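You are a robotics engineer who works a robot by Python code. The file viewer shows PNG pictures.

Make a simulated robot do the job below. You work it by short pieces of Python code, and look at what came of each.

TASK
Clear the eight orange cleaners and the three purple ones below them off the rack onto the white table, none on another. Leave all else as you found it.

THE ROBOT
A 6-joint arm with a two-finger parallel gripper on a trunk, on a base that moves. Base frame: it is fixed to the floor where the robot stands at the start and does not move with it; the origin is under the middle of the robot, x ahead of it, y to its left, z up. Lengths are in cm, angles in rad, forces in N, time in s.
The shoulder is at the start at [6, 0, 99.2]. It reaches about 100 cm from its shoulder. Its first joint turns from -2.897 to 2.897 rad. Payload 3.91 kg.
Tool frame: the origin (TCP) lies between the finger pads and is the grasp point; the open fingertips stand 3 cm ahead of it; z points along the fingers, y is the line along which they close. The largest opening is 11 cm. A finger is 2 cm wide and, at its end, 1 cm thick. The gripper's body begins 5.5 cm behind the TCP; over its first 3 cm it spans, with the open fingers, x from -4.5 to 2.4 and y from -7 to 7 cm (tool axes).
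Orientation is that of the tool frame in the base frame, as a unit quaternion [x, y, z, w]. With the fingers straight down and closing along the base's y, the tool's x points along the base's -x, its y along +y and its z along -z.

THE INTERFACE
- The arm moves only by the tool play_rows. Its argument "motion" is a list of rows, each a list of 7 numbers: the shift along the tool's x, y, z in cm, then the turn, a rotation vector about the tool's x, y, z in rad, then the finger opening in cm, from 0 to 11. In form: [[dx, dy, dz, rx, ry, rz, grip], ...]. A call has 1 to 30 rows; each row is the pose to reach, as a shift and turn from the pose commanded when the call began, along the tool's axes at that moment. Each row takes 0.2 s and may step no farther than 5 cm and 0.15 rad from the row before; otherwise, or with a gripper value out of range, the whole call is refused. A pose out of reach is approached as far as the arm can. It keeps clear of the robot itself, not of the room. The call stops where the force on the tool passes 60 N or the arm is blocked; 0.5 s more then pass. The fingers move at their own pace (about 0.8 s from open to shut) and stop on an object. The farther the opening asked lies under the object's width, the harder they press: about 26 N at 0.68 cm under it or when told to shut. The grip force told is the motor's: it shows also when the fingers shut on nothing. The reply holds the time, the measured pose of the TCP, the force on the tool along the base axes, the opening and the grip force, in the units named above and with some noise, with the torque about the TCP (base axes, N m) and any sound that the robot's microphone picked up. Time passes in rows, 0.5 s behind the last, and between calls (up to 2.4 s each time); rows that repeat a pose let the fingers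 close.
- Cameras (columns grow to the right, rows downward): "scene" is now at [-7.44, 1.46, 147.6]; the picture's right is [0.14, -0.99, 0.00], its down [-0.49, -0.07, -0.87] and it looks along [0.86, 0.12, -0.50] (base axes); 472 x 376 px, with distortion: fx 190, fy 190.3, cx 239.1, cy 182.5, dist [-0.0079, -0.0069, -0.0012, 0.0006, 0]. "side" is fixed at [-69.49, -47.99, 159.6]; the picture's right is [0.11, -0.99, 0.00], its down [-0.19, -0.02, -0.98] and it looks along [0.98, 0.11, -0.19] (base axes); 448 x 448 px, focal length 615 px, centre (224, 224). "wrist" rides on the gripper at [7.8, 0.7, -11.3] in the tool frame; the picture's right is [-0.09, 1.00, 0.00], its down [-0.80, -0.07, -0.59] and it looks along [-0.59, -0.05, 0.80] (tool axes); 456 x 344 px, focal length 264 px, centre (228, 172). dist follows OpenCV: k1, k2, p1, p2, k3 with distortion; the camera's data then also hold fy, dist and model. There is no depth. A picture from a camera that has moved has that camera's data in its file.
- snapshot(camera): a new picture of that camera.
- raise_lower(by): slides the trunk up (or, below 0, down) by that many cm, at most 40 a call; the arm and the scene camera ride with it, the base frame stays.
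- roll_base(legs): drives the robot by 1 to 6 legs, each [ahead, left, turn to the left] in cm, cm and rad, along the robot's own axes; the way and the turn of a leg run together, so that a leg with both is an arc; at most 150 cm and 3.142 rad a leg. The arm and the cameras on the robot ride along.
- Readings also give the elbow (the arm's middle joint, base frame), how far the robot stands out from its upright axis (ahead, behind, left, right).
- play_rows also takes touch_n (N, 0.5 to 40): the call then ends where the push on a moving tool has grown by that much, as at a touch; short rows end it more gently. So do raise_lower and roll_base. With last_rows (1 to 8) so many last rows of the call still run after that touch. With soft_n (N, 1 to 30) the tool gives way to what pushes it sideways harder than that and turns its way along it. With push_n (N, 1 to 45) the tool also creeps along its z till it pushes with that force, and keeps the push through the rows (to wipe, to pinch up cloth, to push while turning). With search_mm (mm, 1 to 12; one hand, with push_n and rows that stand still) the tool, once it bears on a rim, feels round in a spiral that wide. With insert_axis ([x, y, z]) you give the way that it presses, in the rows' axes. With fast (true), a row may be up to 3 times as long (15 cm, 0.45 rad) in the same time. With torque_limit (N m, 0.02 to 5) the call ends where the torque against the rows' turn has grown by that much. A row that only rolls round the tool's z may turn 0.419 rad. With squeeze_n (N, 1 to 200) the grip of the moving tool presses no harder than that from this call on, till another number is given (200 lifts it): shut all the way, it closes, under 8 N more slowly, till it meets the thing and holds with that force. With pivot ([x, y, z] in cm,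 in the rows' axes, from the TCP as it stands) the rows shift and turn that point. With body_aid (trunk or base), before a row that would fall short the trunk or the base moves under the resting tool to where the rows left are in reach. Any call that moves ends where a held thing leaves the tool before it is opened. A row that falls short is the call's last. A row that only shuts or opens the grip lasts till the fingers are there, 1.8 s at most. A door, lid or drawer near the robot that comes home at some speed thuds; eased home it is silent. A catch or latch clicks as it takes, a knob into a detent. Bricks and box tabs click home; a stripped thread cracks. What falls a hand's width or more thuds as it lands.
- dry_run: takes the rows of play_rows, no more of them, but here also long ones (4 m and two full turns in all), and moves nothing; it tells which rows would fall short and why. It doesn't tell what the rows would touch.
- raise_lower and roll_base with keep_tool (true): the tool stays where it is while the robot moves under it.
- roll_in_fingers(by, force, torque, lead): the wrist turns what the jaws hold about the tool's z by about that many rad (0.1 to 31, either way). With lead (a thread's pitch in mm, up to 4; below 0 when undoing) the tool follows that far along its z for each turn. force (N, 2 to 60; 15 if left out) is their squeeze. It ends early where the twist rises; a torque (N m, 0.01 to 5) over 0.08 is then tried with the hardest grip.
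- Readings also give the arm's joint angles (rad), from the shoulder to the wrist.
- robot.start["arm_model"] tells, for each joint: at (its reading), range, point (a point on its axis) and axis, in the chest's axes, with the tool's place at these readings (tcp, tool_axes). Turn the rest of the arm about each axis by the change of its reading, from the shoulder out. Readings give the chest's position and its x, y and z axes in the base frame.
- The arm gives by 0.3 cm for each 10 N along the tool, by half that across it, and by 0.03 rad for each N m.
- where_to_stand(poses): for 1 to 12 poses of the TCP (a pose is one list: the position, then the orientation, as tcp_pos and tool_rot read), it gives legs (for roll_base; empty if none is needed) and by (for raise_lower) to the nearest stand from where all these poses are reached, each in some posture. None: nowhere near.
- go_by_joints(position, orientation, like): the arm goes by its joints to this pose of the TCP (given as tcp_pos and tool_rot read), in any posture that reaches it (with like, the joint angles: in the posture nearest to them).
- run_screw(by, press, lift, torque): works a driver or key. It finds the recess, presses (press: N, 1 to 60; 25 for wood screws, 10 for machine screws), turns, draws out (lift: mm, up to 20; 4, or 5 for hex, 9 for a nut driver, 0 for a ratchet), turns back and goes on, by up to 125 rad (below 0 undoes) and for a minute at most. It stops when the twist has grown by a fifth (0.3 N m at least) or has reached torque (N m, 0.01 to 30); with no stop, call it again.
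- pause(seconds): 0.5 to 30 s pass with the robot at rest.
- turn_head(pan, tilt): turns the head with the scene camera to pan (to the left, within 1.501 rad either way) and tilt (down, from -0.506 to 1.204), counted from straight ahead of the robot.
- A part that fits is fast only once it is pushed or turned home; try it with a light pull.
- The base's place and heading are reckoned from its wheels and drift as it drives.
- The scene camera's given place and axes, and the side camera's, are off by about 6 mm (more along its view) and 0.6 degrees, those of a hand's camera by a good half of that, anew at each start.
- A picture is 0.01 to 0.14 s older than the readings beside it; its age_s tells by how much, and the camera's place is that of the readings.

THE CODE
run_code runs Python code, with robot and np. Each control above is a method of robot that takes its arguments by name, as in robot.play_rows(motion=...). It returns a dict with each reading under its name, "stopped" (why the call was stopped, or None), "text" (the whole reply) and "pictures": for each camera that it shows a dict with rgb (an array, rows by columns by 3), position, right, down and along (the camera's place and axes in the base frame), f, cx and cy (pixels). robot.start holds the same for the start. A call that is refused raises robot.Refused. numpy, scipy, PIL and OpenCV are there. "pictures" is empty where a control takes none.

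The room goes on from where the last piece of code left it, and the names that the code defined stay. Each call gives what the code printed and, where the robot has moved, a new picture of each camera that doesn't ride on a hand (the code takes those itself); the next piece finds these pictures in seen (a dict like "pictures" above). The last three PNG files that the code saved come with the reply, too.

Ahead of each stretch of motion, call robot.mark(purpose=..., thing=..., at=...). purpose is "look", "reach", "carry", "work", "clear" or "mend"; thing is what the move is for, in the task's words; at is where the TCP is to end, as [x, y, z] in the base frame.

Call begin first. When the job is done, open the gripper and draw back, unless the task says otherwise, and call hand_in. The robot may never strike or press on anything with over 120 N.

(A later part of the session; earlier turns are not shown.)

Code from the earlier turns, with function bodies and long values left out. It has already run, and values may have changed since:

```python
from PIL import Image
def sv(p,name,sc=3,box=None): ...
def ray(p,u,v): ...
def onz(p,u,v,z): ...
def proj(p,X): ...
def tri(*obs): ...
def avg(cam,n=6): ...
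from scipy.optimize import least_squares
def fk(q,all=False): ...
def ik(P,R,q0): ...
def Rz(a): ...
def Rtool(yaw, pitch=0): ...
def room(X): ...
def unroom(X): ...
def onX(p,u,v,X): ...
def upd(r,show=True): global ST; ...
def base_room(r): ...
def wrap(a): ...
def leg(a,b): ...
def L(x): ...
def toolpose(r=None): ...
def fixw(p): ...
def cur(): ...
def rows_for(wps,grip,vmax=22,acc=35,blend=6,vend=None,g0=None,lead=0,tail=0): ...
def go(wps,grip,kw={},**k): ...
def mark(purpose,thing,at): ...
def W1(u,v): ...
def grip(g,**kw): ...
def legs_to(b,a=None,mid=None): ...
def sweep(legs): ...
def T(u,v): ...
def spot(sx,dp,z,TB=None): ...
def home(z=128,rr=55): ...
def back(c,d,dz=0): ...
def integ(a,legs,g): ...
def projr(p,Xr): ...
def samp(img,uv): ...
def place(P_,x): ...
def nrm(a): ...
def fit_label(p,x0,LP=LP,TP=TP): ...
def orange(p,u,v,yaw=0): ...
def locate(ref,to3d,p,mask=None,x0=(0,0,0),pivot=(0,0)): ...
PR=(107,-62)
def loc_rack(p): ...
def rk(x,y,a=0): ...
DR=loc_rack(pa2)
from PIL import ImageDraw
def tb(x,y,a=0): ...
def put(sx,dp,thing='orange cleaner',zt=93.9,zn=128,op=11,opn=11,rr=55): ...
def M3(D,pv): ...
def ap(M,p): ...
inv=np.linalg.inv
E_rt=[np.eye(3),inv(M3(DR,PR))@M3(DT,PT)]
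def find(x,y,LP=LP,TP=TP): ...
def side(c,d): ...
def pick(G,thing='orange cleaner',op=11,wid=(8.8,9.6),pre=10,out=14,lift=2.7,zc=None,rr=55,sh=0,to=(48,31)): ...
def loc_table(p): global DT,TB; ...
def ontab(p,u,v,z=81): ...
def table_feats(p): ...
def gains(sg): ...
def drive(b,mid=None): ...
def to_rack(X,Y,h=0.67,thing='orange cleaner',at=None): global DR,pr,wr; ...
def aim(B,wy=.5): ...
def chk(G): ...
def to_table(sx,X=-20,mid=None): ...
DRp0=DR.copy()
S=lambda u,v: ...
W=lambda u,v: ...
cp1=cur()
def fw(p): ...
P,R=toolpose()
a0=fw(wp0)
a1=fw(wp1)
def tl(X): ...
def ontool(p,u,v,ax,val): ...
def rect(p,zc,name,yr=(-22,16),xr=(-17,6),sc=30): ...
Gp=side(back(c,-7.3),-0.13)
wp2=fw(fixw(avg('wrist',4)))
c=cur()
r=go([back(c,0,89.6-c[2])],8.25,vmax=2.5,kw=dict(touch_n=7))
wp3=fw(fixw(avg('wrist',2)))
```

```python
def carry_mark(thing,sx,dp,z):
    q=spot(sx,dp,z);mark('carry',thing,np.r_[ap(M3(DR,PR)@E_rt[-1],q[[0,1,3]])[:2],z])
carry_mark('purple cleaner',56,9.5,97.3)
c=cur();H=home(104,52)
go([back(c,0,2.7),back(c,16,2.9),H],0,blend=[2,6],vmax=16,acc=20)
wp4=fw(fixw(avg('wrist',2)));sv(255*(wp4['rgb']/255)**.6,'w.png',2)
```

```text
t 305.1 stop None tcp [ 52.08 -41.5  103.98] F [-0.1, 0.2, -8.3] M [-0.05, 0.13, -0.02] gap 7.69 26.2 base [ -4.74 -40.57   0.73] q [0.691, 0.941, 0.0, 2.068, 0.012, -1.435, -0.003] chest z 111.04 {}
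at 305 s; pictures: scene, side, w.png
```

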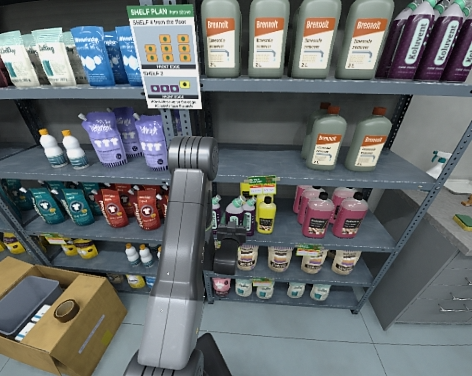

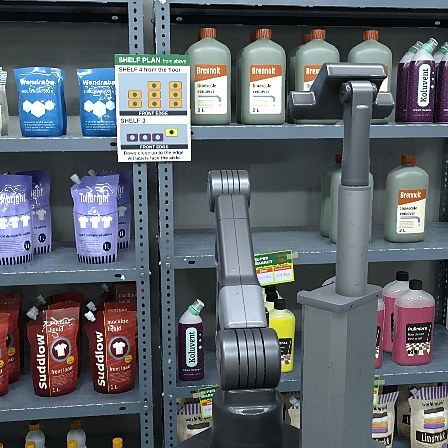

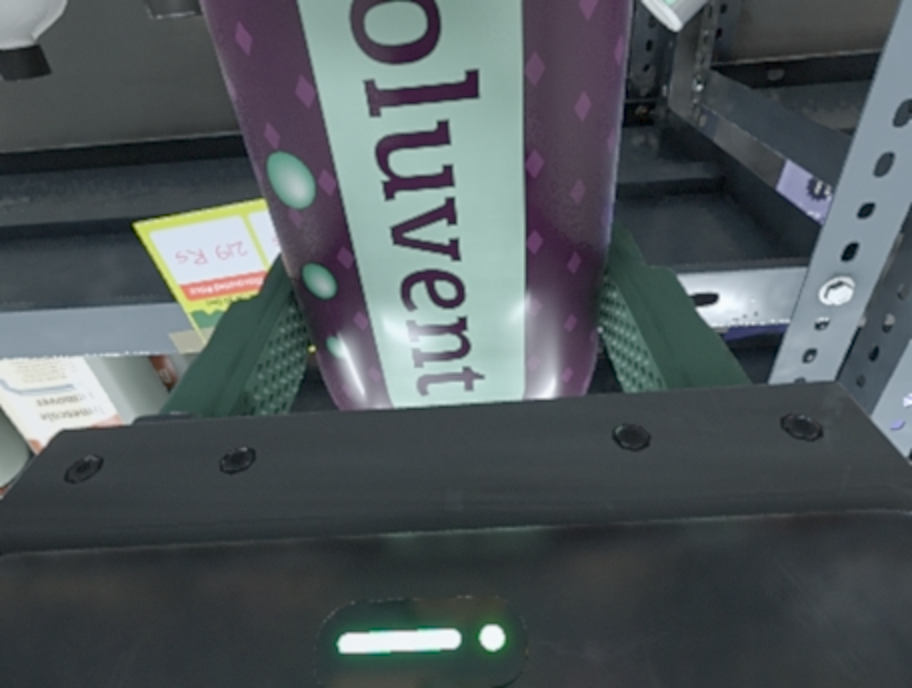

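```python
to_table(55,X=-11)
```

```text
aim [ -35.88 -163.42   -2.32]
min [ -35.88 -163.42  -92.57 -178.4 ] max [  1.19 -42.11  54.47 -45.21] end [ -35.88 -163.42  -92.57 -167.6 ]
gains [1.0008, 1.0008, 0.9841]
t 313.1 stop None tcp [ -94.   -166.41  104.02] F [0.2, 0.5, -8.5] M [0.08, -0.12, -0.02] gap 7.69 25.7 base [ -37.59 -162.39   -2.33] q [0.691, 0.941, 0.0, 2.07, 0.012, -1.438, -0.003] chest z 111.19 {}
edge inliers 33 block depth 38.1 px 269 201
table [ -91.96 -225.19   -3.04] [-22.82   1.76   0.08]
base in table ref [ -13.42 -170.3    -2.41]
at 313 s; pictures: scene, side, t.png
```

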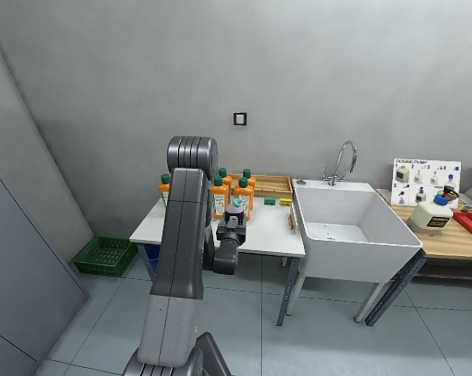

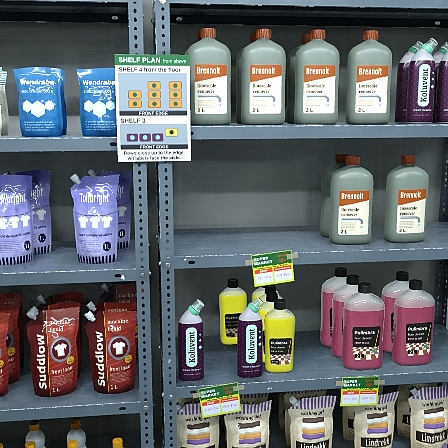

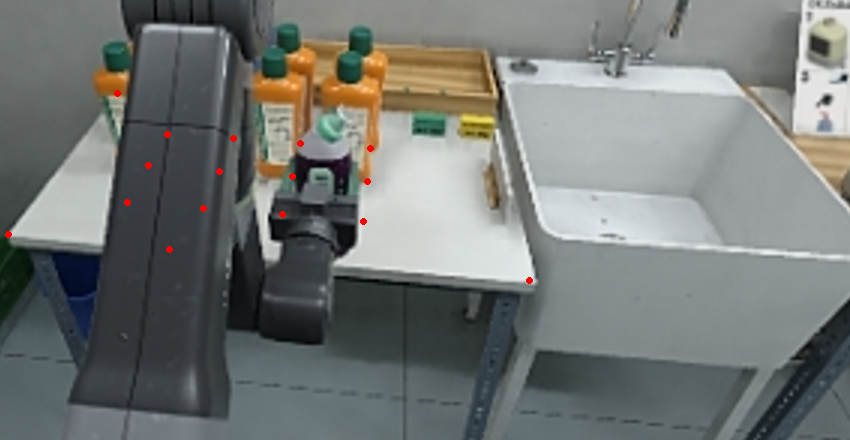

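```python
def putp(sx,dp,zt,zn=96,tol=.8,rr=52,op=10,last=False):
    thing='purple cleaner'
    D=spot(sx,dp,zt,TB);c=cur();D[3]=c[3]+wrap(D[3]-c[3])
    mark('carry',thing,D)
    r=go([back(D,0,c[2]-zt),back(D,0,tol+.7)],0,blend=9,vmax=18,acc=25);assert not r['stopped'] and r['force'][2]<-5
    c=cur();D[3]=c[3]+wrap(D[3]-c[3])
    r=go([back(D,0,-tol-.6)],0,vmax=2.5,kw=dict(touch_n=5.5));assert r['stopped'] and abs(cur()[2]-zt)<tol
    mark('clear',thing,home(zn,rr))
    grip(op)
    c=cur();H=home(zn,rr);away=(c[:2]-H[:2])@[np.cos(c[3]),np.sin(c[3])];print('away',away);assert away>8.5
    r=go([back(c,min(8,away-1.5),.2),H],op,blend=3,vmax=18,acc=25);assert not r['stopped']
putp(54,9.5,97.8,tol=1.4)
sv(avg('scene',1),'a.png',3,(120,150,380,290))
```

```text
t 315.4 stop None tcp [-107.11 -172.52   99.73] F [-0.4, -0.6, -8.6] M [0.08, -0.15, -0.01] gap 7.69 25.9 base [ -37.58 -162.39   -2.33] q [0.595, 1.094, 0.0, 1.644, 0.119, -1.173, -0.047] chest z 111.16 {}
t 317.2 stop stopped in row 7: the force on the tool changed by as much as was asked; the commanded pose now lies on the row's line, as far along as the tool got tcp [-107.25 -172.44   97.76] F [-0.2, 0.1, -3.8] M [-0.2, -0.19, 0.06] gap 7.69 26.1 base [ -37.59 -162.4    -2.33] q [0.595, 1.147, 0.0, 1.625, 0.119, -1.21, -0.038] chest z 111.16 {}
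t 318.4 stop None tcp [-107.22 -172.46   97.78] F [0.4, 0.0, -0.6] M [-0.01, 0.01, -0.01] gap 9.98 0.0 base [ -37.58 -162.39   -2.33] q [0.595, 1.147, 0.0, 1.625, 0.119, -1.21, -0.037] chest z 111.09 {}
away 13.712136350328604
t 320.3 stop None tcp [ -93.97 -166.24   95.92] F [-0.6, 0.3, -0.3] M [-0.02, 0.04, -0.02] gap 9.98 0.1 base [ -37.59 -162.4    -2.33] q [0.696, 1.187, 0.0, 1.997, 0.01, -1.611, -0.01] chest z 111.09 {}
at 320 s; pictures: scene, side, a.png
```

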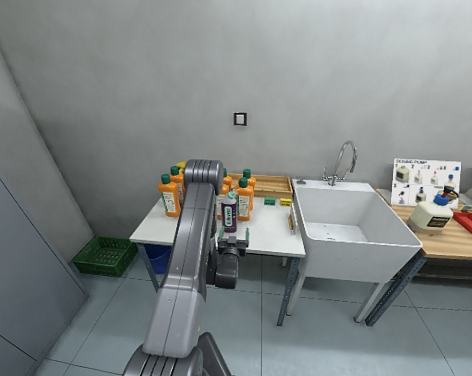

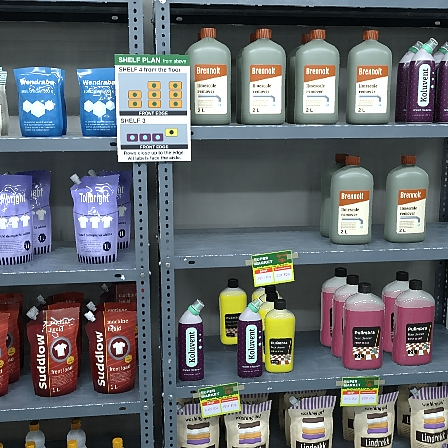

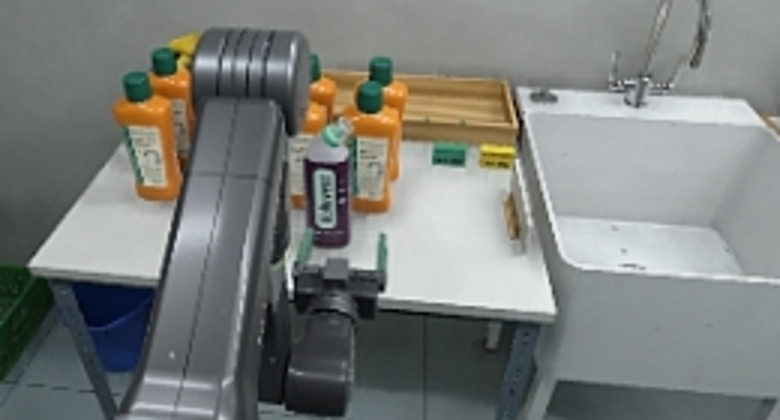

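```python
to_rack(26,-60.5,thing='purple cleaner',at=[106,-64.5,88])
wq=fw(wr);sv(255*(wq['rgb']/255)**.6,'w.png',3);sv(pr,'b.png',7,(170,170,300,280));print(cur())
```

```text
aim [ -9.39 -49.25   0.74]
min [ -36.24 -161.52  -92.43 -178.98] max [ -3.76 -49.24  49.47 -49.23] end [ -9.39 -49.24  47.12 -49.23]
gains [1.0016, 1.0016, 0.9905]
t 328.3 stop None tcp [ 48.97 -52.55  96.02] F [0.8, -0.4, 0.3] M [0.02, 0.02, 0.0] gap 9.98 0.0 base [ -7.91 -50.07   0.71] q [0.696, 1.187, 0.0, 1.993, 0.01, -1.609, -0.01] chest z 111.12 {}
shift [-34.891, 18.593, 0.068] inliers 371 of 890
base in rack ref [ 26.71 -63.19   0.64]
[ 48.97 -52.55  96.02  -0.  ]
at 328 s; pictures: scene, side, w.png, b.png
```

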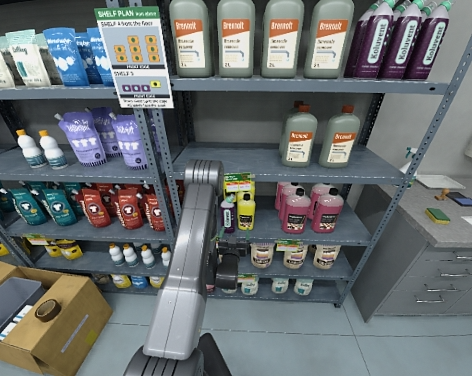

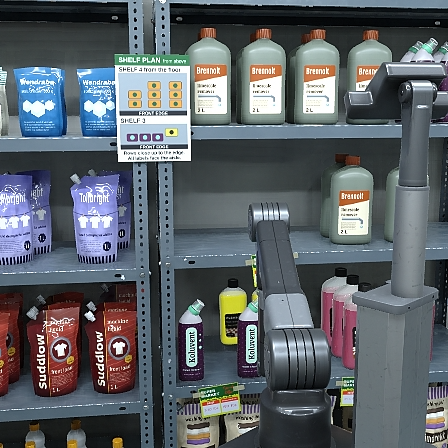

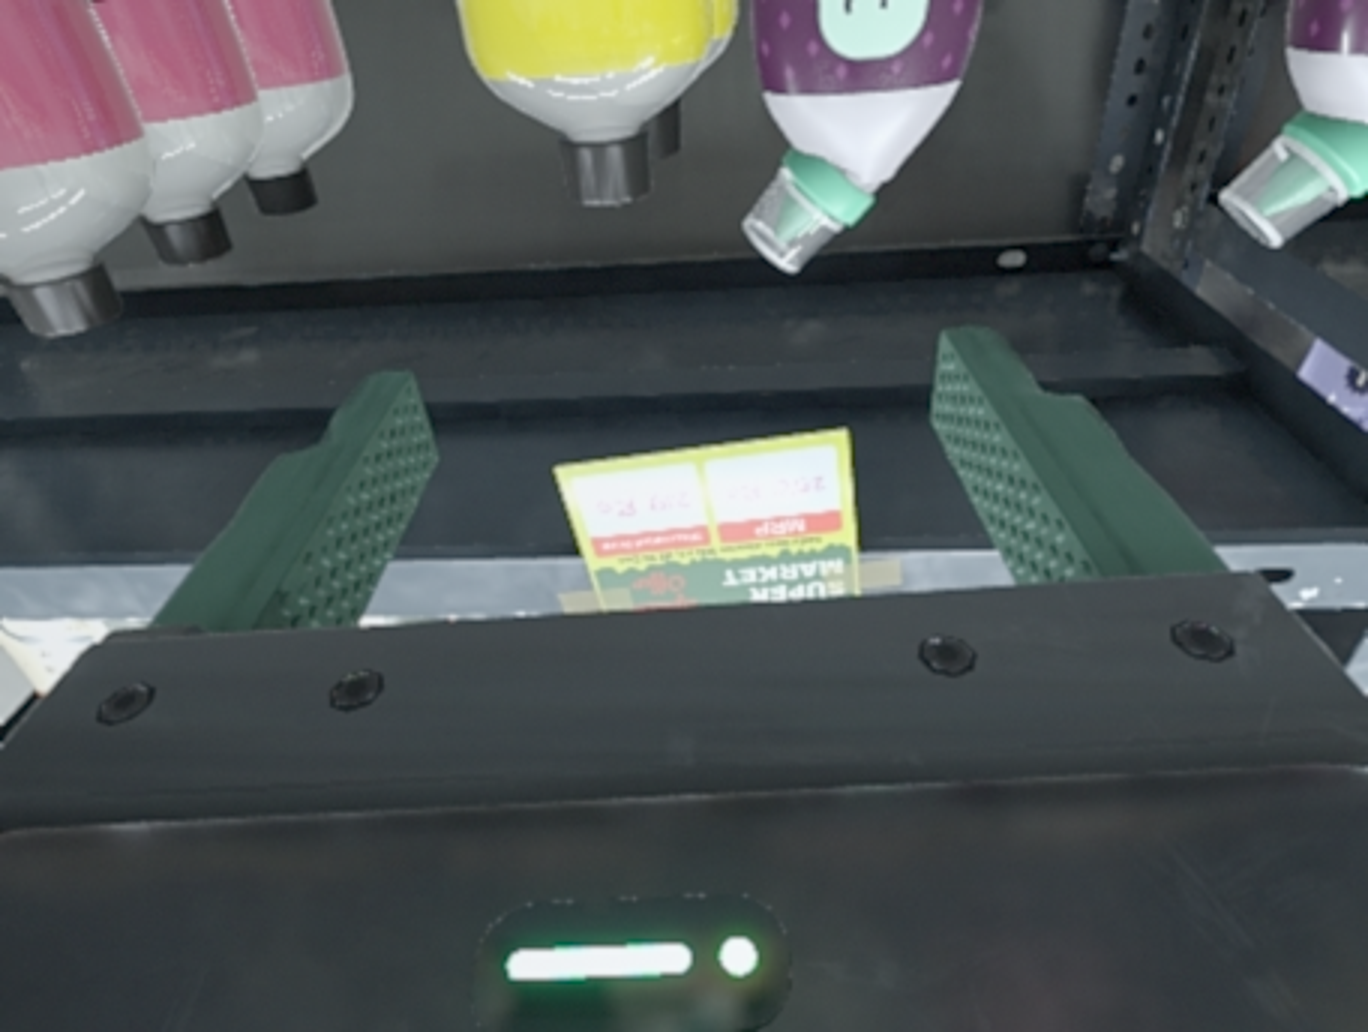

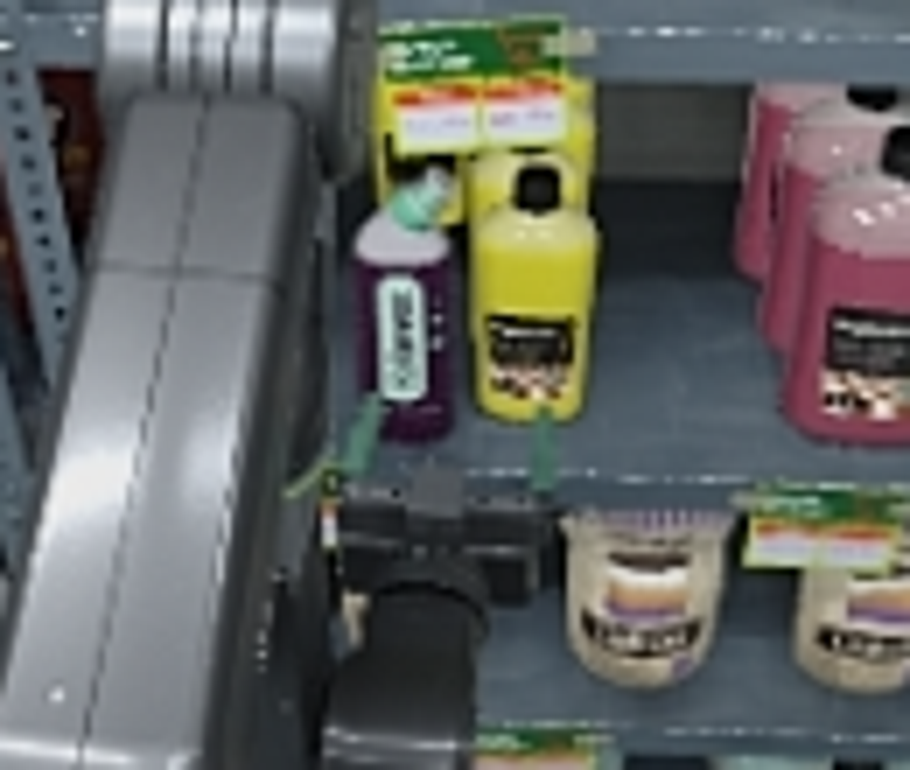

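```python
Mx=M3(DR,PR)@inv(M3(DRp0,PR))
old3=side(back(cp1,-8.9),-9.43);old1=side(back(cp1,-8.9),9.2)
print('via rack',ap(Mx,old3[[0,1,3]]),ap(Mx,old1[[0,1,3]]))
zc=onX(a0,738/3,292/3,73.05);print('mid cap corner',zc)
A0=np.array([room(onz(a0,512/3,308/3,zc[2])),room(onz(a0,980/3,275/3,zc[2])),onX(a0,562/3,466/3,68.8),onX(a0,340/3,241/3,76.16),onX(a0,866/3,269/3,110)]);print(A0)
V=np.array([(795,272),(1277,248),(848,428),(614,206),(1012,258)])/3-.5
pv=np.array([73,-45,0.])
o=least_squares(lambda x:(projr(wq,place(A0-pv,x)+pv)-V).ravel(),[0,0,0]);print(o.x,o.fun)
Mw=M3(o.x,pv[:2]);print('via wrist',ap(Mw,old3[[0,1,3]]))
for X in [72,72.5]: print(X,[onX(wq,u/3,v/3,X) for u,v in [(752,20),(982,8),(764,93),(961,80)]])
```

```text
via rack [ 72.47 -45.64   0.05] [ 71.49 -27.04   0.05]
mid cap corner [ 73.05 -38.72 100.99]
[[ 73.61 -48.29 100.99]
 [ 72.47 -28.94 100.99]
 [ 68.8  -46.57 106.06]
 [ 76.16 -55.62  98.28]
 [110.   -25.06 114.16]]
[-1.98  0.08 -0.  ] [-0.62  0.65 -0.46 -0.2  -0.42  0.89  1.73 -0.17 -0.09 -0.1 ]
via wrist [ 71.55 -45.39   0.06]
72 [array([ 72.  , -49.7 ,  91.64]), array([ 72.  , -41.43,  91.91]), array([ 72.  , -49.3 ,  94.04]), array([ 72.  , -41.89,  94.17])]
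72.5 [array([ 72.5 , -49.66,  91.68]), array([ 72.5 , -41.28,  91.96]), array([ 72.5 , -49.27,  94.12]), array([ 72.5 , -41.74,  94.25])]
at 328 s; pictures: none, as the robot has not moved
```

```python
G=np.array([70.1,-45.75,88,0.02])
mark('reach','purple cleaner',G)
go([back(G,12),back(G,6)],8.9,blend=8,vmax=16,acc=25)
wq1=fw(fixw(avg('wrist',5)));cq=cur();print(cq);sv(255*(wq1['rgb']/255)**.55,'w.png',3)
```

```text
t 330.6 stop None tcp [ 64.09 -45.98  87.94] F [0.5, -0.1, -0.4] M [0.0, -0.02, 0.03] gap 8.89 0.0 base [ -7.91 -50.09   0.71] q [0.567, 1.381, 0.0, 1.466, 0.119, -1.281, -0.035] chest z 111.13 {}
[ 64.09 -45.98  87.94   0.02]
at 331 s; pictures: scene, side, w.png
```

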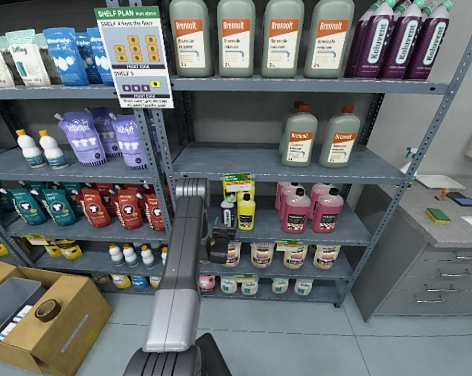

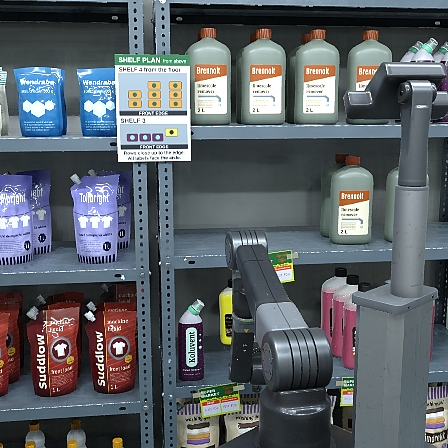

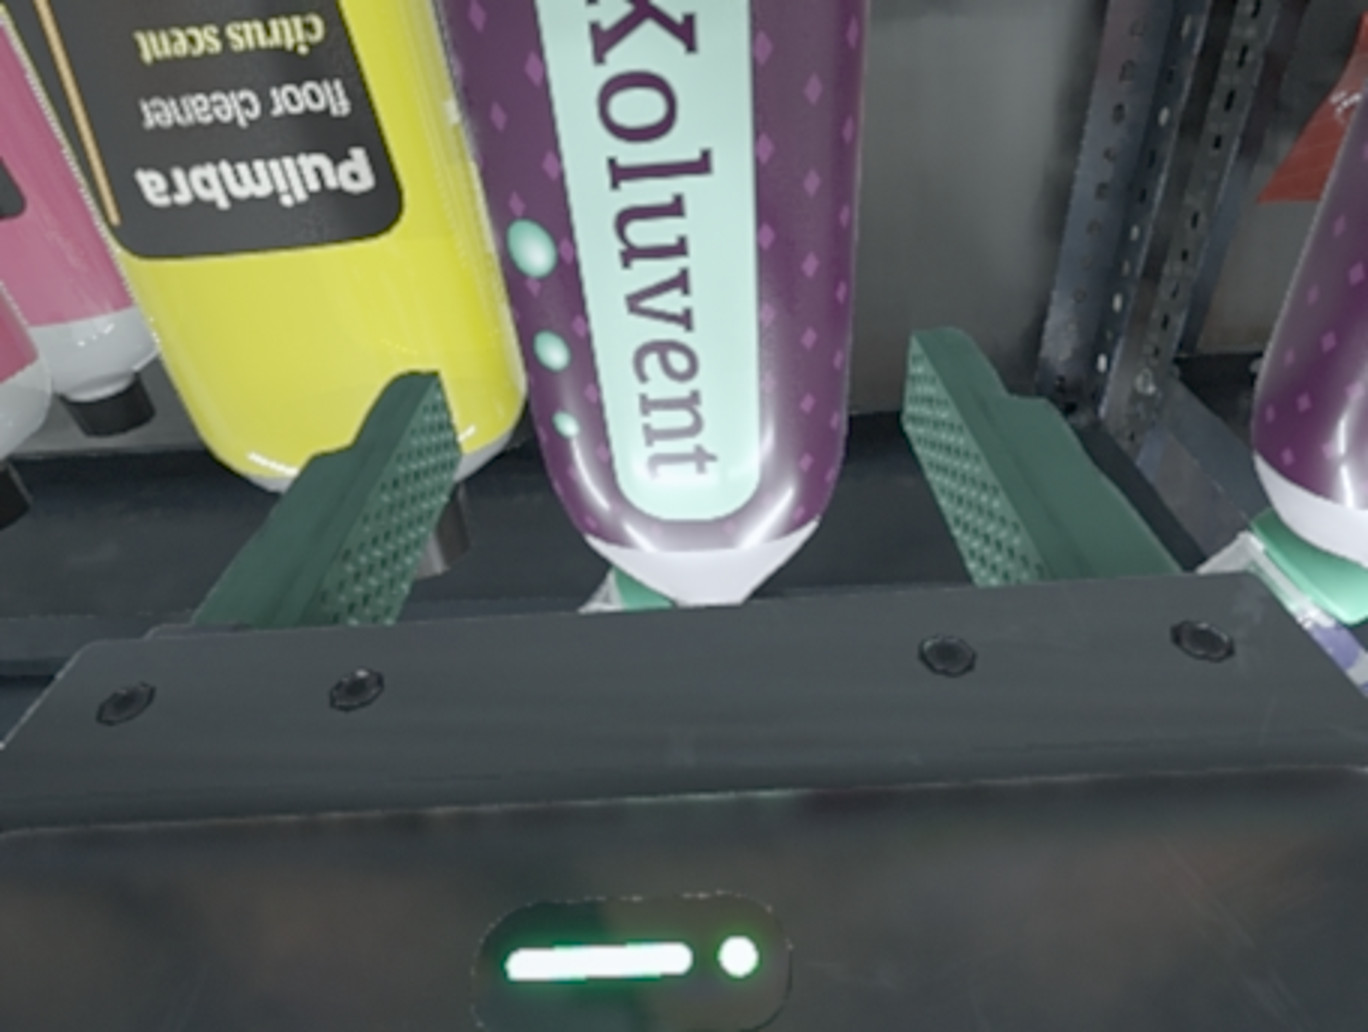

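```python
P,R=toolpose()
for n,a,b in [('oval',(866,59),(690,521)),('sleeve',(862,92),(693,552))]:
    X,e=tri((wq,a[0]/3,a[1]/3),(wq1,b[0]/3,b[1]/3));print(n,tl(X),room(X),e)
for z in [6.6,7,7.4]:
    print(z,np.array([ontool(wq1,u,v,2,z)[:2] for u,v in [(488,200),(860,170),(523,360),(851,335)]]).T)
# yellow label corner: seen on the last visit and now
def moved(p,M):
    q=dict(p);Rr=np.eye(3);Rr[:2,:2]=M[:2,:2];q['position']=unroom(Rr@room(p['position'])+np.r_[M[:2,2],0])
    for k in ['right','down','along']: q[k]=Rr@p[k]
    return q
X,e=tri((moved(a1,Mw),66/3,295/3),(wq1,396/3,226/3));print('yellow label corner',tl(X),e)
X,e=tri((moved(a1,Mw),32/3,255/3),(wq1,373/3,191/3));print('P',tl(X),e)
print('yellow left edge',[ontool(wq,712,20,2,z)[1:] for z in (11,12)],[ontool(wq1,440,100,2,z)[1:] for z in (11,12,13)])
```

```text
oval [-4.97 -0.04  5.47] [ 69.56 -45.89  92.92] [0.07, 0.07]
sleeve [-6.   -0.08  5.49] [ 69.57 -45.93  93.94] [0.11, 0.11]
6.6 [[ 2.99  2.91 -0.7  -0.74]
 [-3.6   4.22 -3.63  4.17]]
7 [[ 2.9   2.81 -0.88 -0.92]
 [-3.71  4.3  -3.73  4.24]]
7.4 [[ 2.8   2.71 -1.06 -1.1 ]
 [-3.81  4.37 -3.84  4.32]]
yellow label corner [ 2.04 -6.45  8.55] [0.08, 0.08]
P [ 3.   -6.75  8.56] [0.05, 0.05]
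yellow left edge [array([-5.36, 11.  ]), array([-5.37, 12.  ])] [array([-5.38, 11.  ]), array([-5.67, 12.  ]), array([-5.96, 13.  ])]
at 331 s; pictures: none, as the robot has not moved
```

```python
G=side(back(cur(),-6.2),0.2);G[2]=88
mark('reach','purple cleaner',G)
r=go([G],8.9,vmax=8,acc=20);assert not r['stopped']
r=grip(0);assert 7.4<r['finger_gap']<8.1
sv(255*(avg('wrist',1)['rgb']/255)**.6,'a.png',1.3)
carry_mark('purple cleaner',39,9.5,96.2)
c=cur();zg=c[2];H=home(102.5,52)
go([back(c,0,2.3),back(c,14,2.5),H],0,blend=[2,4],vmax=16,acc=20)
sv(255*(avg('wrist',1)['rgb']/255)**.6,'w.png',1.3)
```

```text
t 332.1 stop None tcp [ 70.29 -45.44  87.84] F [0.3, 0.2, -0.4] M [0.04, -0.01, 0.02] gap 8.89 0.0 base [ -7.91 -50.09   0.71] q [0.578, 1.412, 0.0, 1.271, 0.117, -1.119, -0.051] chest z 111.13 {}
t 333.3 stop None tcp [ 70.33 -45.42  87.83] F [-0.3, -1.7, 0.2] M [-0.04, -0.06, 0.0] gap 7.74 26.3 base [ -7.91 -50.09   0.71] q [0.576, 1.41, 0.0, 1.271, 0.124, -1.114, -0.054] chest z 111.12 {}
t 336.7 stop None tcp [ 48.64 -52.47 102.69] F [0.7, 0.3, -8.5] M [-0.04, 0.08, -0.03] gap 7.74 25.8 base [ -7.91 -50.09   0.71] q [0.698, 0.984, 0.0, 2.068, 0.0, -1.485, -0.002] chest z 111.12 {}
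at 337 s; pictures: scene, side, a.png, w.png
```

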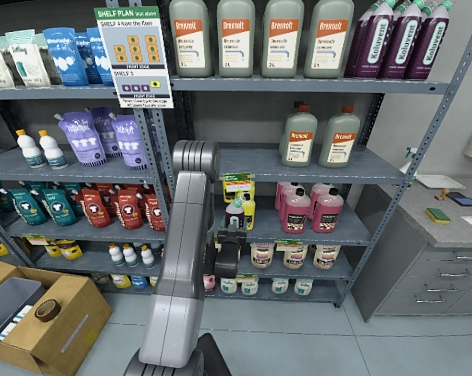

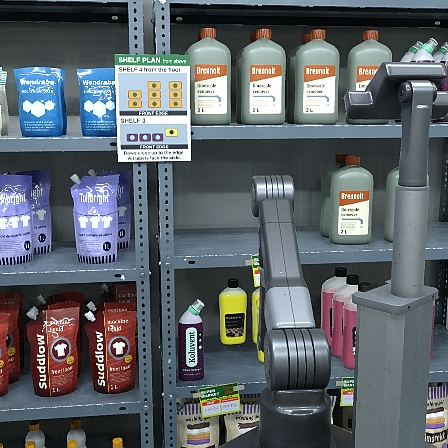

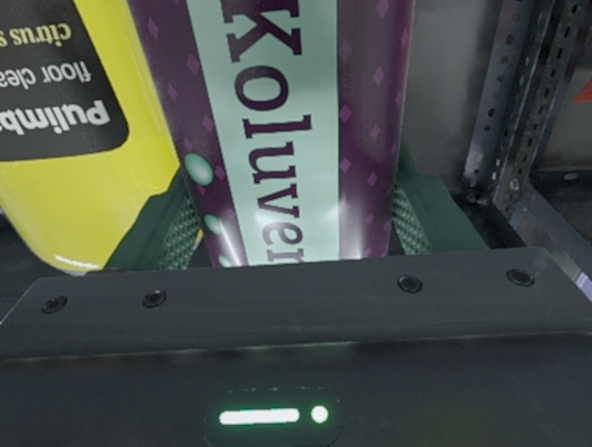

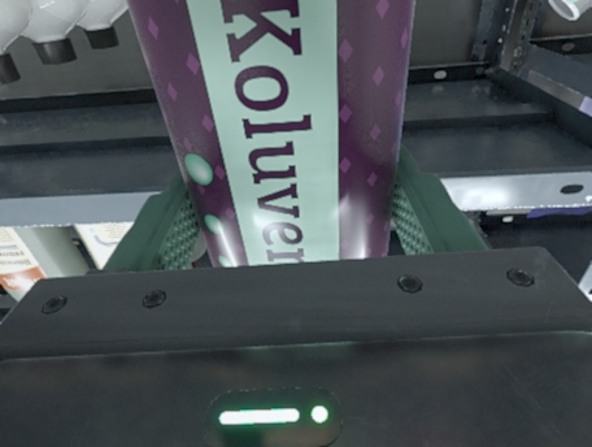

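```python
to_table(40,X=-8)
```

```text
aim [ -33.81 -177.49   -2.33]
min [ -33.82 -177.5   -90.31 -190.15] max [ -0.72 -51.62  51.26 -56.16] end [ -33.82 -177.5   -90.31 -180.86]
gains [1.0005, 1.0005, 0.9848]
t 344.5 stop None tcp [ -91.2  -177.61  102.79] F [0.4, -0.3, -8.1] M [0.06, -0.1, 0.01] gap 7.74 25.6 base [ -34.91 -174.05   -2.33] q [0.698, 0.984, 0.0, 2.072, 0.0, -1.489, 0.0] chest z 111.24 {}
edge inliers 23 block depth 38.0 px 284 197
table [ -93.7  -226.01   -3.02] [-25.31   0.48   0.09]
base in table ref [  -9.   -182.58   -2.42]
at 345 s; pictures: scene, side, t.png
```

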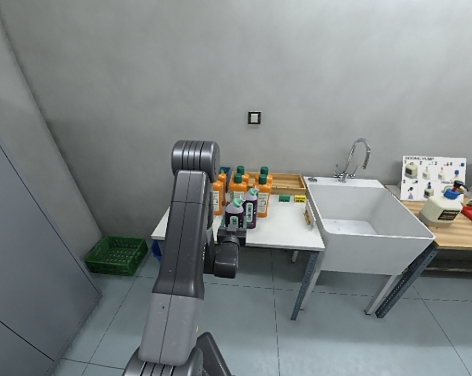

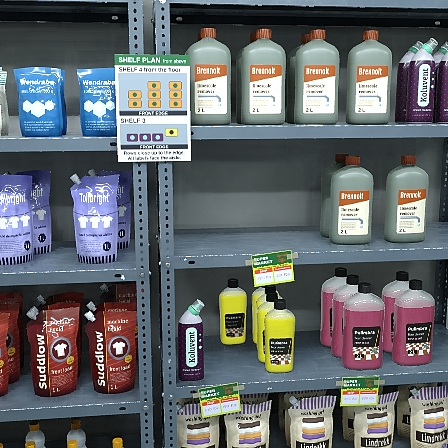

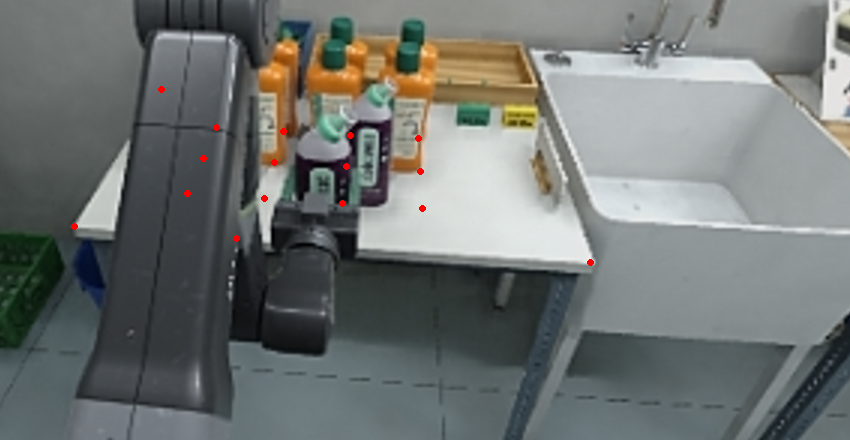

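```python
putp(38.5,9.8,97.77+zg-89.6)
sv(avg('scene',1),'a.png',3,(130,150,390,290))
to_rack(26,-61.5,h=0.85,thing='purple cleaner',at=[106,-45.5,88])
wl=fw(wr);sv(255*(wl['rgb']/255)**.6,'w.png',3);print(cur())
```

```text
t 347.7 stop None tcp [-108.38 -189.07   97.39] F [-0.3, 0.7, -7.6] M [0.06, -0.11, -0.03] gap 7.74 26.6 base [ -34.89 -174.03   -2.33] q [0.518, 1.178, 0.0, 1.478, 0.187, -1.098, -0.086] chest z 111.24 {}
t 349.3 stop stopped in row 5: the force on the tool changed by as much as was asked; the commanded pose now lies on the row's line, as far along as the tool got tcp [-108.05 -189.15   95.98] F [-0.3, -1.0, -4.5] M [0.01, 0.07, 0.03] gap 7.74 26.5 base [ -34.89 -174.03   -2.33] q [0.517, 1.21, 0.0, 1.47, 0.185, -1.122, -0.079] chest z 111.24 {}
t 350.2 stop None tcp [-108.22 -189.08   95.95] F [0.4, -0.6, 0.0] M [-0.03, 0.02, 0.02] gap 10.02 0.0 base [ -34.89 -174.02   -2.33] q [0.518, 1.21, 0.0, 1.47, 0.185, -1.122, -0.079] chest z 111.19 {}
away 18.11746364652756
t 353.0 stop None tcp [ -91.5  -177.7    96.25] F [-0.1, -0.7, -0.2] M [-0.01, 0.01, 0.03] gap 10.02 0.0 base [ -34.89 -174.03   -2.33] q [0.7, 1.18, 0.0, 2.0, 0.0, -1.604, -0.002] chest z 111.18 {}
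aim [-14.15 -49.41   0.94]
min [ -33.44 -173.02  -89.85 -189.38] max [ -5.24 -49.4   48.92 -38.39] end [-14.15 -49.4   41.51 -38.39]
gains [1.0011, 1.0011, 0.9896]
t 361.5 stop None tcp [ 41.75 -38.81  96.16] F [-0.3, -0.4, -0.3] M [-0.01, -0.01, 0.02] gap 10.02 0.1 base [-14.   -49.53   0.93] q [0.698, 1.18, 0.0, 2.0, 0.002, -1.604, -0.002] chest z 111.17 {}
shift [-41.291, 21.248, 0.104] inliers 280 of 836
base in rack ref [ 26.82 -62.45   0.83]
[ 41.75 -38.81  96.16   0.24]
at 362 s; pictures: scene, side, a.png, w.png
```

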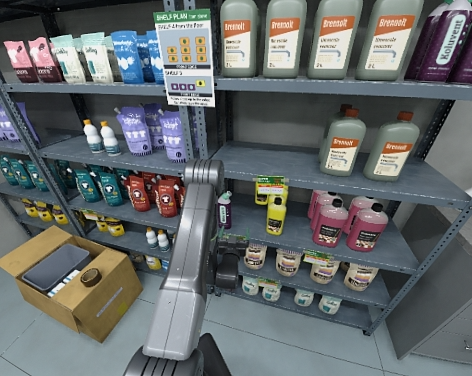

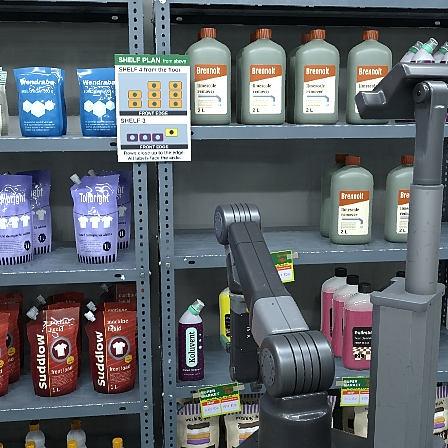

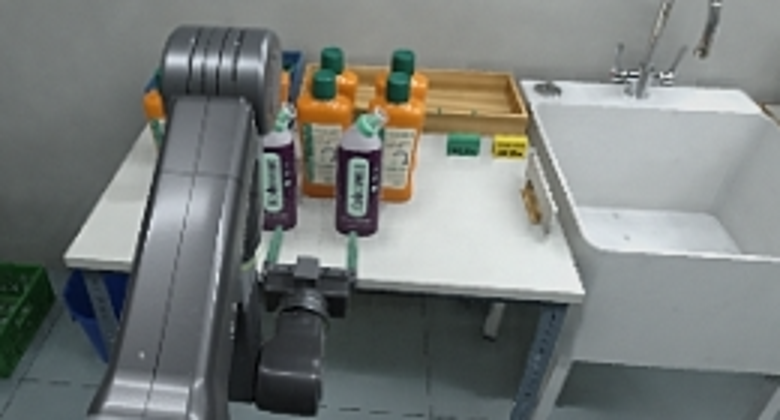

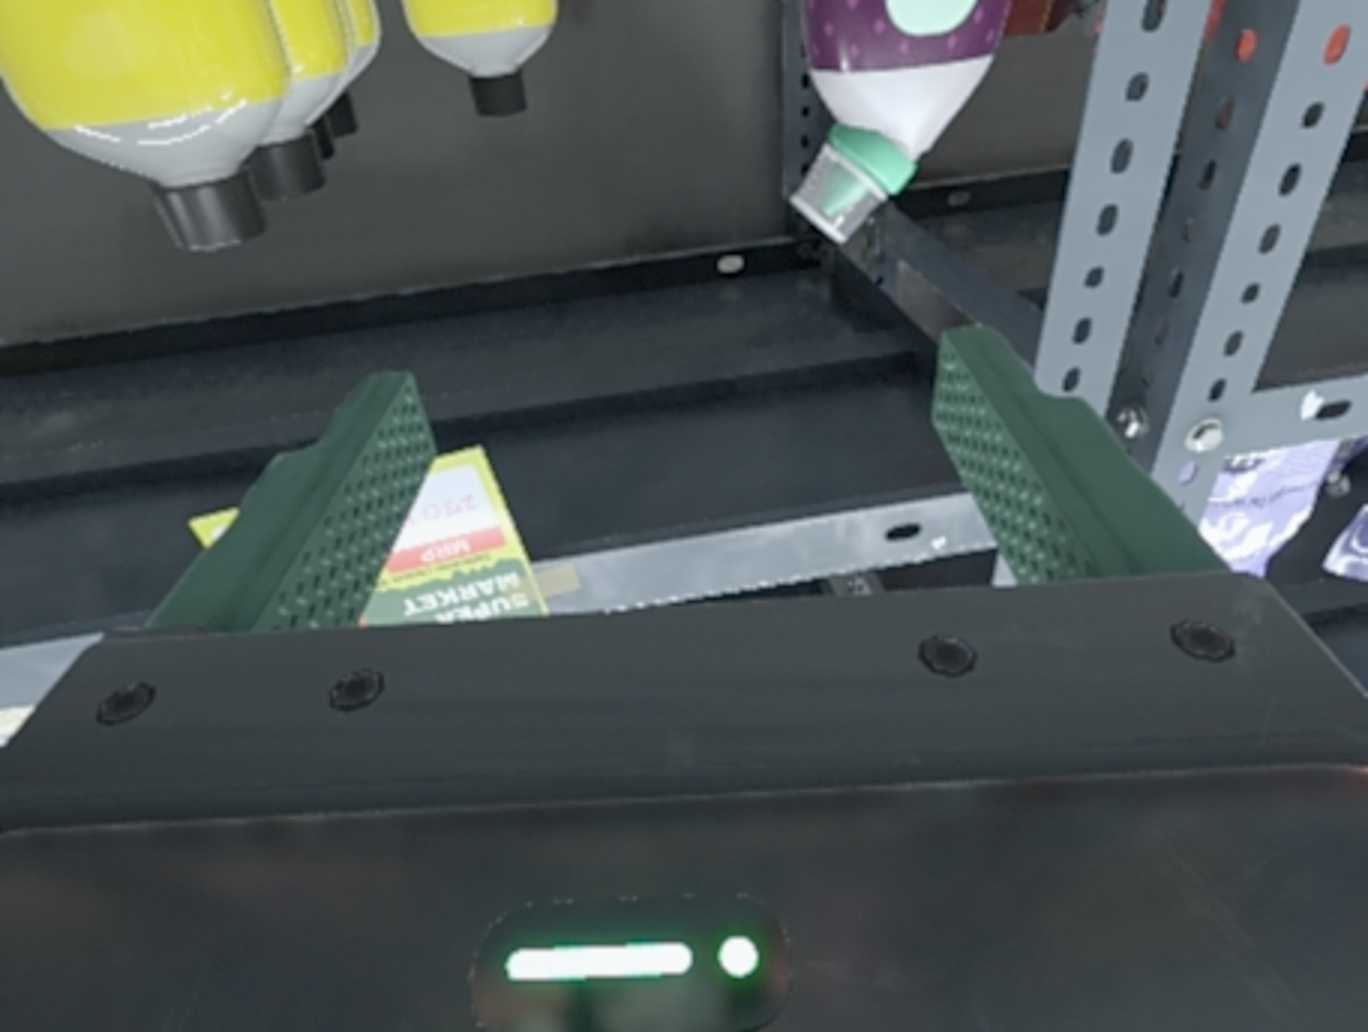

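```python
V=np.array([(843,243),(481,446),(222,250),(730,264)])/3-.5
o=least_squares(lambda x:(projr(wl,place(A0[1:]-pv,x)+pv)-V).ravel(),[0,0,0]);print(o.x,o.fun)
Ml=M3(o.x,pv[:2]);b1=ap(Ml,old1[[0,1,3]]);print('via wrist',b1,'via rack',ap(M3(DR,PR)@inv(M3(DRp0,PR)),old1[[0,1,3]]))
am=moved(a0,Ml)
def vline(*obs):
    A_=[];b_=[]
    for p,u,v in obs:
        o_,d=ray(p,u/3,v/3);o_=room(o_);d=room(d);n=np.array([-d[1],d[0]]);n/=np.linalg.norm(n);A_.append(n);b_.append(n@o_[:2])
    return np.linalg.lstsq(np.array(A_),np.array(b_),rcond=None)[0]
post=vline((wl,1073,170),(am,1290,165),(moved(a1,Ml),1325,515));print('post edge',post)
print('bottle',vline((wl,902,65),(am,1077,80),(moved(a1,Ml),1072,165)))
for X in [59,60,61]: print(X,np.diff([onX(wl,u/3,v/3,X)[2] for u,v in [(1136,87),(1121,156),(1107,219),(1094,277),(1082,330),(1071,379)]]),onX(wl,1073/3,170/3,X+.2))
for psi in [.3,.4,.5,.6]:
    y=b1[2]+psi;d=post-b1[:2];print(psi,d@[np.cos(y),np.sin(y)],d@[-np.sin(y),np.cos(y)])
```

```text
[-7.06  3.03  0.02] [-0.97  0.81 -0.4   1.13  1.81  0.13 -0.57  0.24]
via wrist [ 64.92 -23.87   0.08] via rack [ 64.5  -24.42   0.09]
post edge [ 59.82 -18.52]
bottle [ 67.03 -22.48]
59 [2.37 2.37 2.38 2.36 2.36] [ 59.2  -18.93  97.53]
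60 [2.45 2.45 2.46 2.44 2.45] [ 60.2  -18.17  97.83]
61 [2.53 2.53 2.54 2.53 2.53] [ 61.2  -17.41  98.13]
0.3 -2.714448739152654 6.869643855017148
0.4 -2.0150677846973264 7.106316941660941
0.5 -1.2955529390301543 7.271986058459726
0.6 -0.5630933566490557 7.36499589436138
at 362 s; pictures: none, as the robot has not moved
```

```python
Cb=np.array([65,-23.8,88,0.38]);G=back(Cb,.8)
mark('reach','purple cleaner',G)
go([back(Cb,14),back(Cb,8.5)],8.8,blend=8,vmax=16,acc=25)
wl1=fw(fixw(avg('wrist',5)));cl=cur();print(cl);sv(255*(wl1['rgb']/255)**.55,'w.png',3)
```

```text
t 364.2 stop None tcp [ 57.09 -27.17  88.06] F [0.1, -0.1, -0.2] M [-0.01, -0.01, 0.02] gap 8.82 0.0 base [-13.99 -49.53   0.93] q [0.597, 1.393, 0.0, 1.41, -0.038, -1.234, 0.012] chest z 111.2 {}
[ 57.09 -27.17  88.06   0.37]
at 364 s; pictures: scene, side, w.png
```

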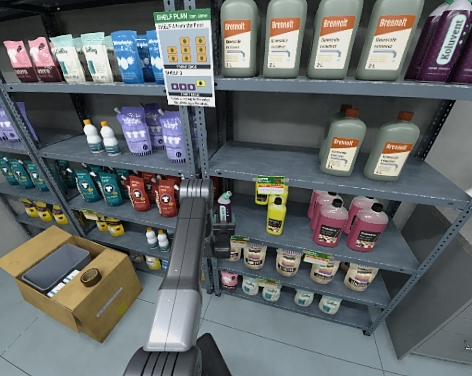

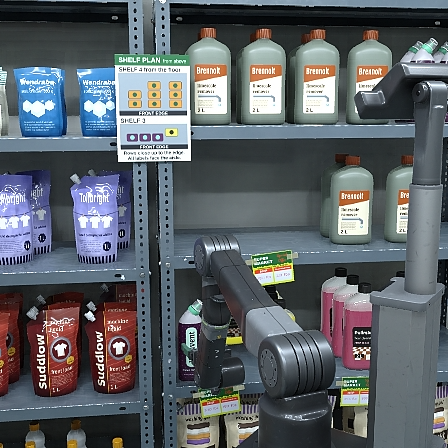

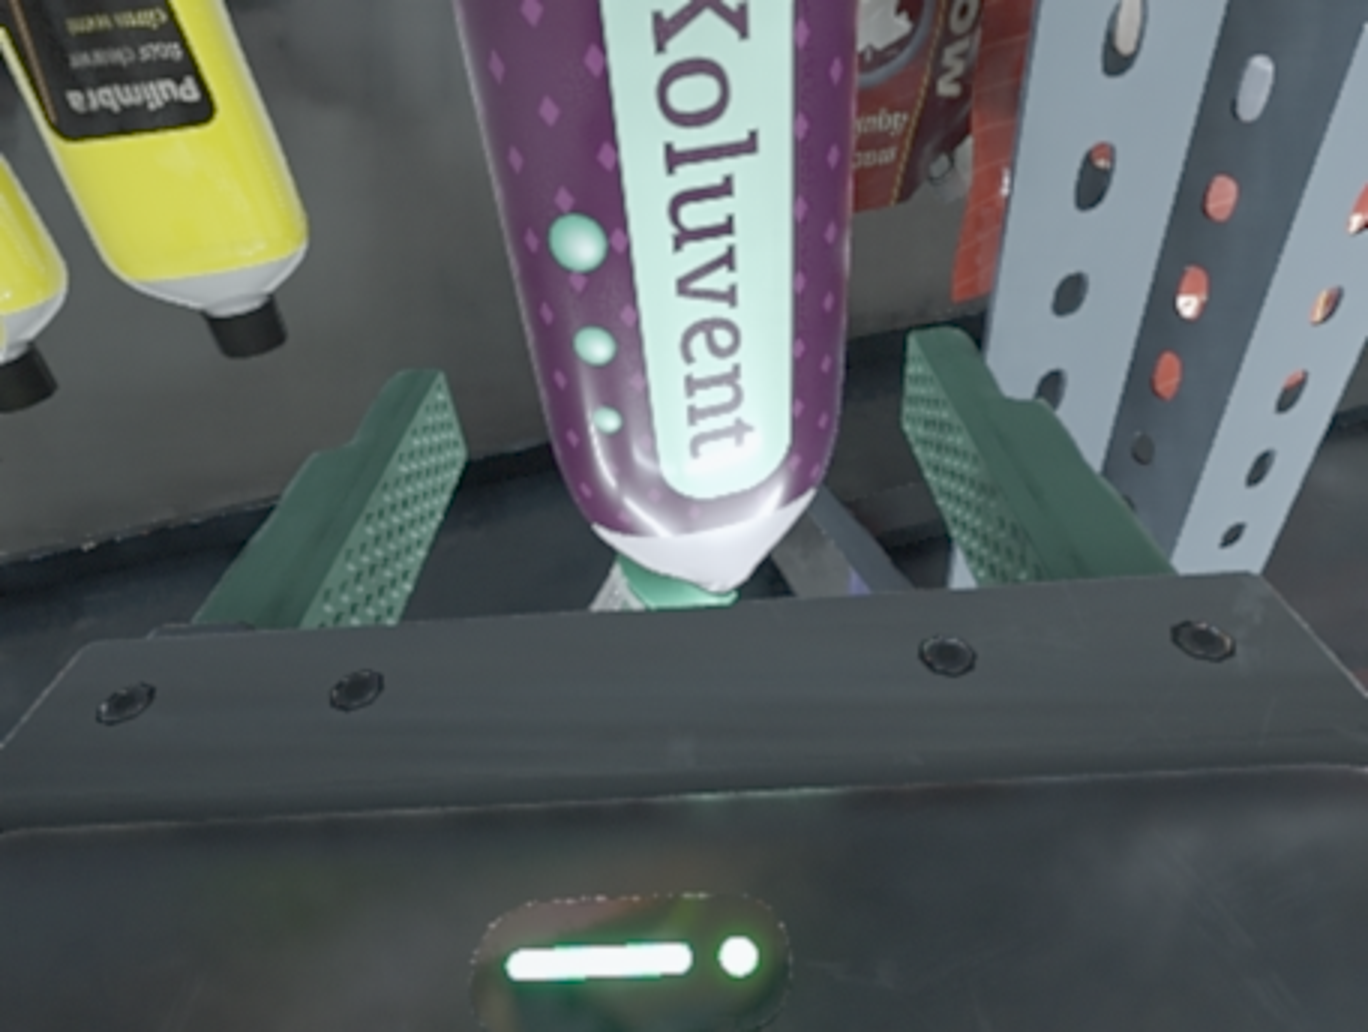

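```python
P,R=toolpose()
for n,a,b in [('oval',(924,36),(716,498)),('sleeve',(915,66),(710,529))]:
    X,e=tri((wl,a[0]/3,a[1]/3),(wl1,b[0]/3,b[1]/3));print(n,tl(X),room(X),e)
print('by height',tl(onz(wl1,716/3,498/3,92.9)))
print('right edge',[ontool(wl1,495,200,2,z)[1:] for z in (7,7.5,8)],'left edge',[ontool(wl1,853,170,2,z)[1:] for z in (8,8.5,9)])
for z in [5.5,6,6.5]:
    print(z,np.diff([ontool(wl1,u,v,2,z)[0] for u,v in [(1124,38),(1095,176),(1070,293),(1050,388)]]),'post edge',ontool(wl1,1005,215,2,z-.6))
```

```text
oval [-4.69  0.93  6.32] [ 62.64 -24.01  92.75] [0.15, 0.15]
sleeve [-5.66  0.7   6.27] [ 62.69 -24.25  93.72] [0.14, 0.14]
by height [-4.84  0.78  6.6 ]
right edge [array([-3.46,  7.  ]), array([-3.59,  7.5 ]), array([-3.71,  8.  ])] left edge [array([4.35, 8.  ]), array([4.44, 8.5 ]), array([4.53, 9.  ])]
5.5 [-2.3  -2.34 -2.23] post edge [2.49 6.72 4.9 ]
6 [-2.37 -2.41 -2.3 ] post edge [2.33 6.9  5.4 ]
6.5 [-2.44 -2.48 -2.37] post edge [2.17 7.09 5.9 ]
at 364 s; pictures: none, as the robot has not moved
```

```python
G=side(back(cur(),-7.9),0.32);G[2]=88
mark('reach','purple cleaner',G)
r=go([G],8.8,vmax=8,acc=20);assert not r['stopped']
r=grip(0);assert 7.2<r['finger_gap']<8.1
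sv(255*(avg('wrist',1)['rgb']/255)**.6,'a.png',1.3)
carry_mark('purple cleaner',23,10,96.2)
c=cur();zg=c[2];H=home(102.5,52)
go([back(c,0,2.6),back(c,15,2.8),H],0,blend=[2,5],vmax=16,acc=20)
sv(255*(avg('wrist',1)['rgb']/255)**.6,'w.png',1.3)
```

```text
t 365.9 stop None tcp [ 64.23 -23.75  88.02] F [-0.3, 0.3, 0.2] M [-0.02, 0.02, 0.0] gap 8.82 0.0 base [-13.99 -49.53   0.93] q [0.586, 1.449, 0.0, 1.147, -0.03, -1.025, 0.016] chest z 111.2 {}
t 367.1 stop None tcp [ 64.42 -23.73  88.03] F [0.5, -0.5, 1.0] M [0.07, 0.06, 0.04] gap 7.62 25.9 base [-13.99 -49.53   0.93] q [0.586, 1.445, 0.0, 1.147, -0.024, -1.019, 0.016] chest z 111.2 {}
t 370.4 stop None tcp [ 41.71 -39.14 102.37] F [-0.1, -0.5, -7.8] M [-0.02, 0.02, 0.0] gap 7.62 26.1 base [-13.99 -49.53   0.93] q [0.71, 1.0, 0.0, 2.066, -0.016, -1.501, -0.003] chest z 111.19 {}
at 370 s; pictures: scene, side, a.png, w.png
```

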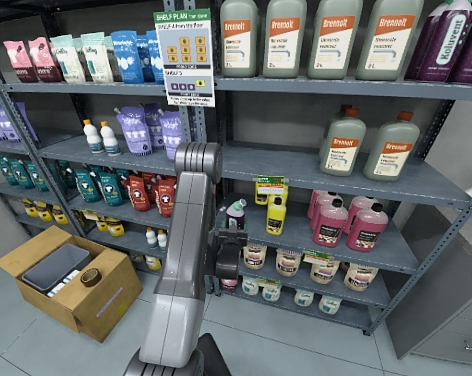

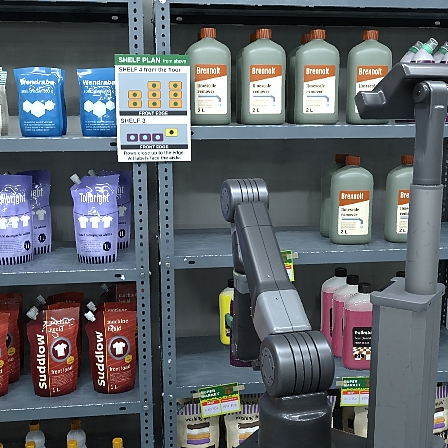

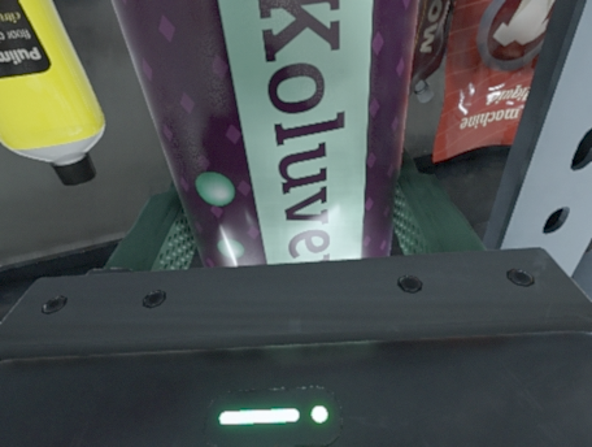

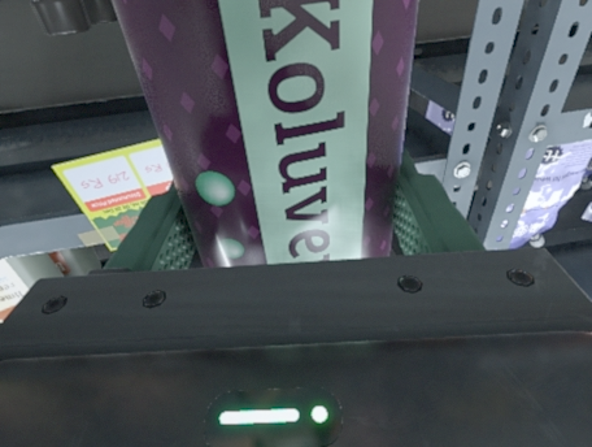

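```python
to_table(22,X=-8)
```

```text
aim [ -33.21 -196.68   -2.3 ]
min [ -33.21 -196.69  -89.61 -208.83] max [ -2.64 -51.17  50.75 -43.03] end [ -33.21 -196.69  -89.61 -202.1 ]
gains [0.9983, 0.9983, 0.9852]
t 379.0 stop None tcp [ -95.47 -197.6   102.42] F [0.9, -0.3, -8.5] M [0.03, -0.05, 0.01] gap 7.62 25.9 base [ -39.1  -193.98   -2.33] q [0.712, 1.0, 0.0, 2.068, -0.016, -1.504, -0.003] chest z 111.2 {}
edge inliers 29 block depth 38.2 px 317 202
table [ -96.3  -224.46   -3.01] [-28.28   1.79   0.1 ]
base in table ref [ -12.38 -204.36   -2.43]
at 379 s; pictures: scene, side, t.png
```

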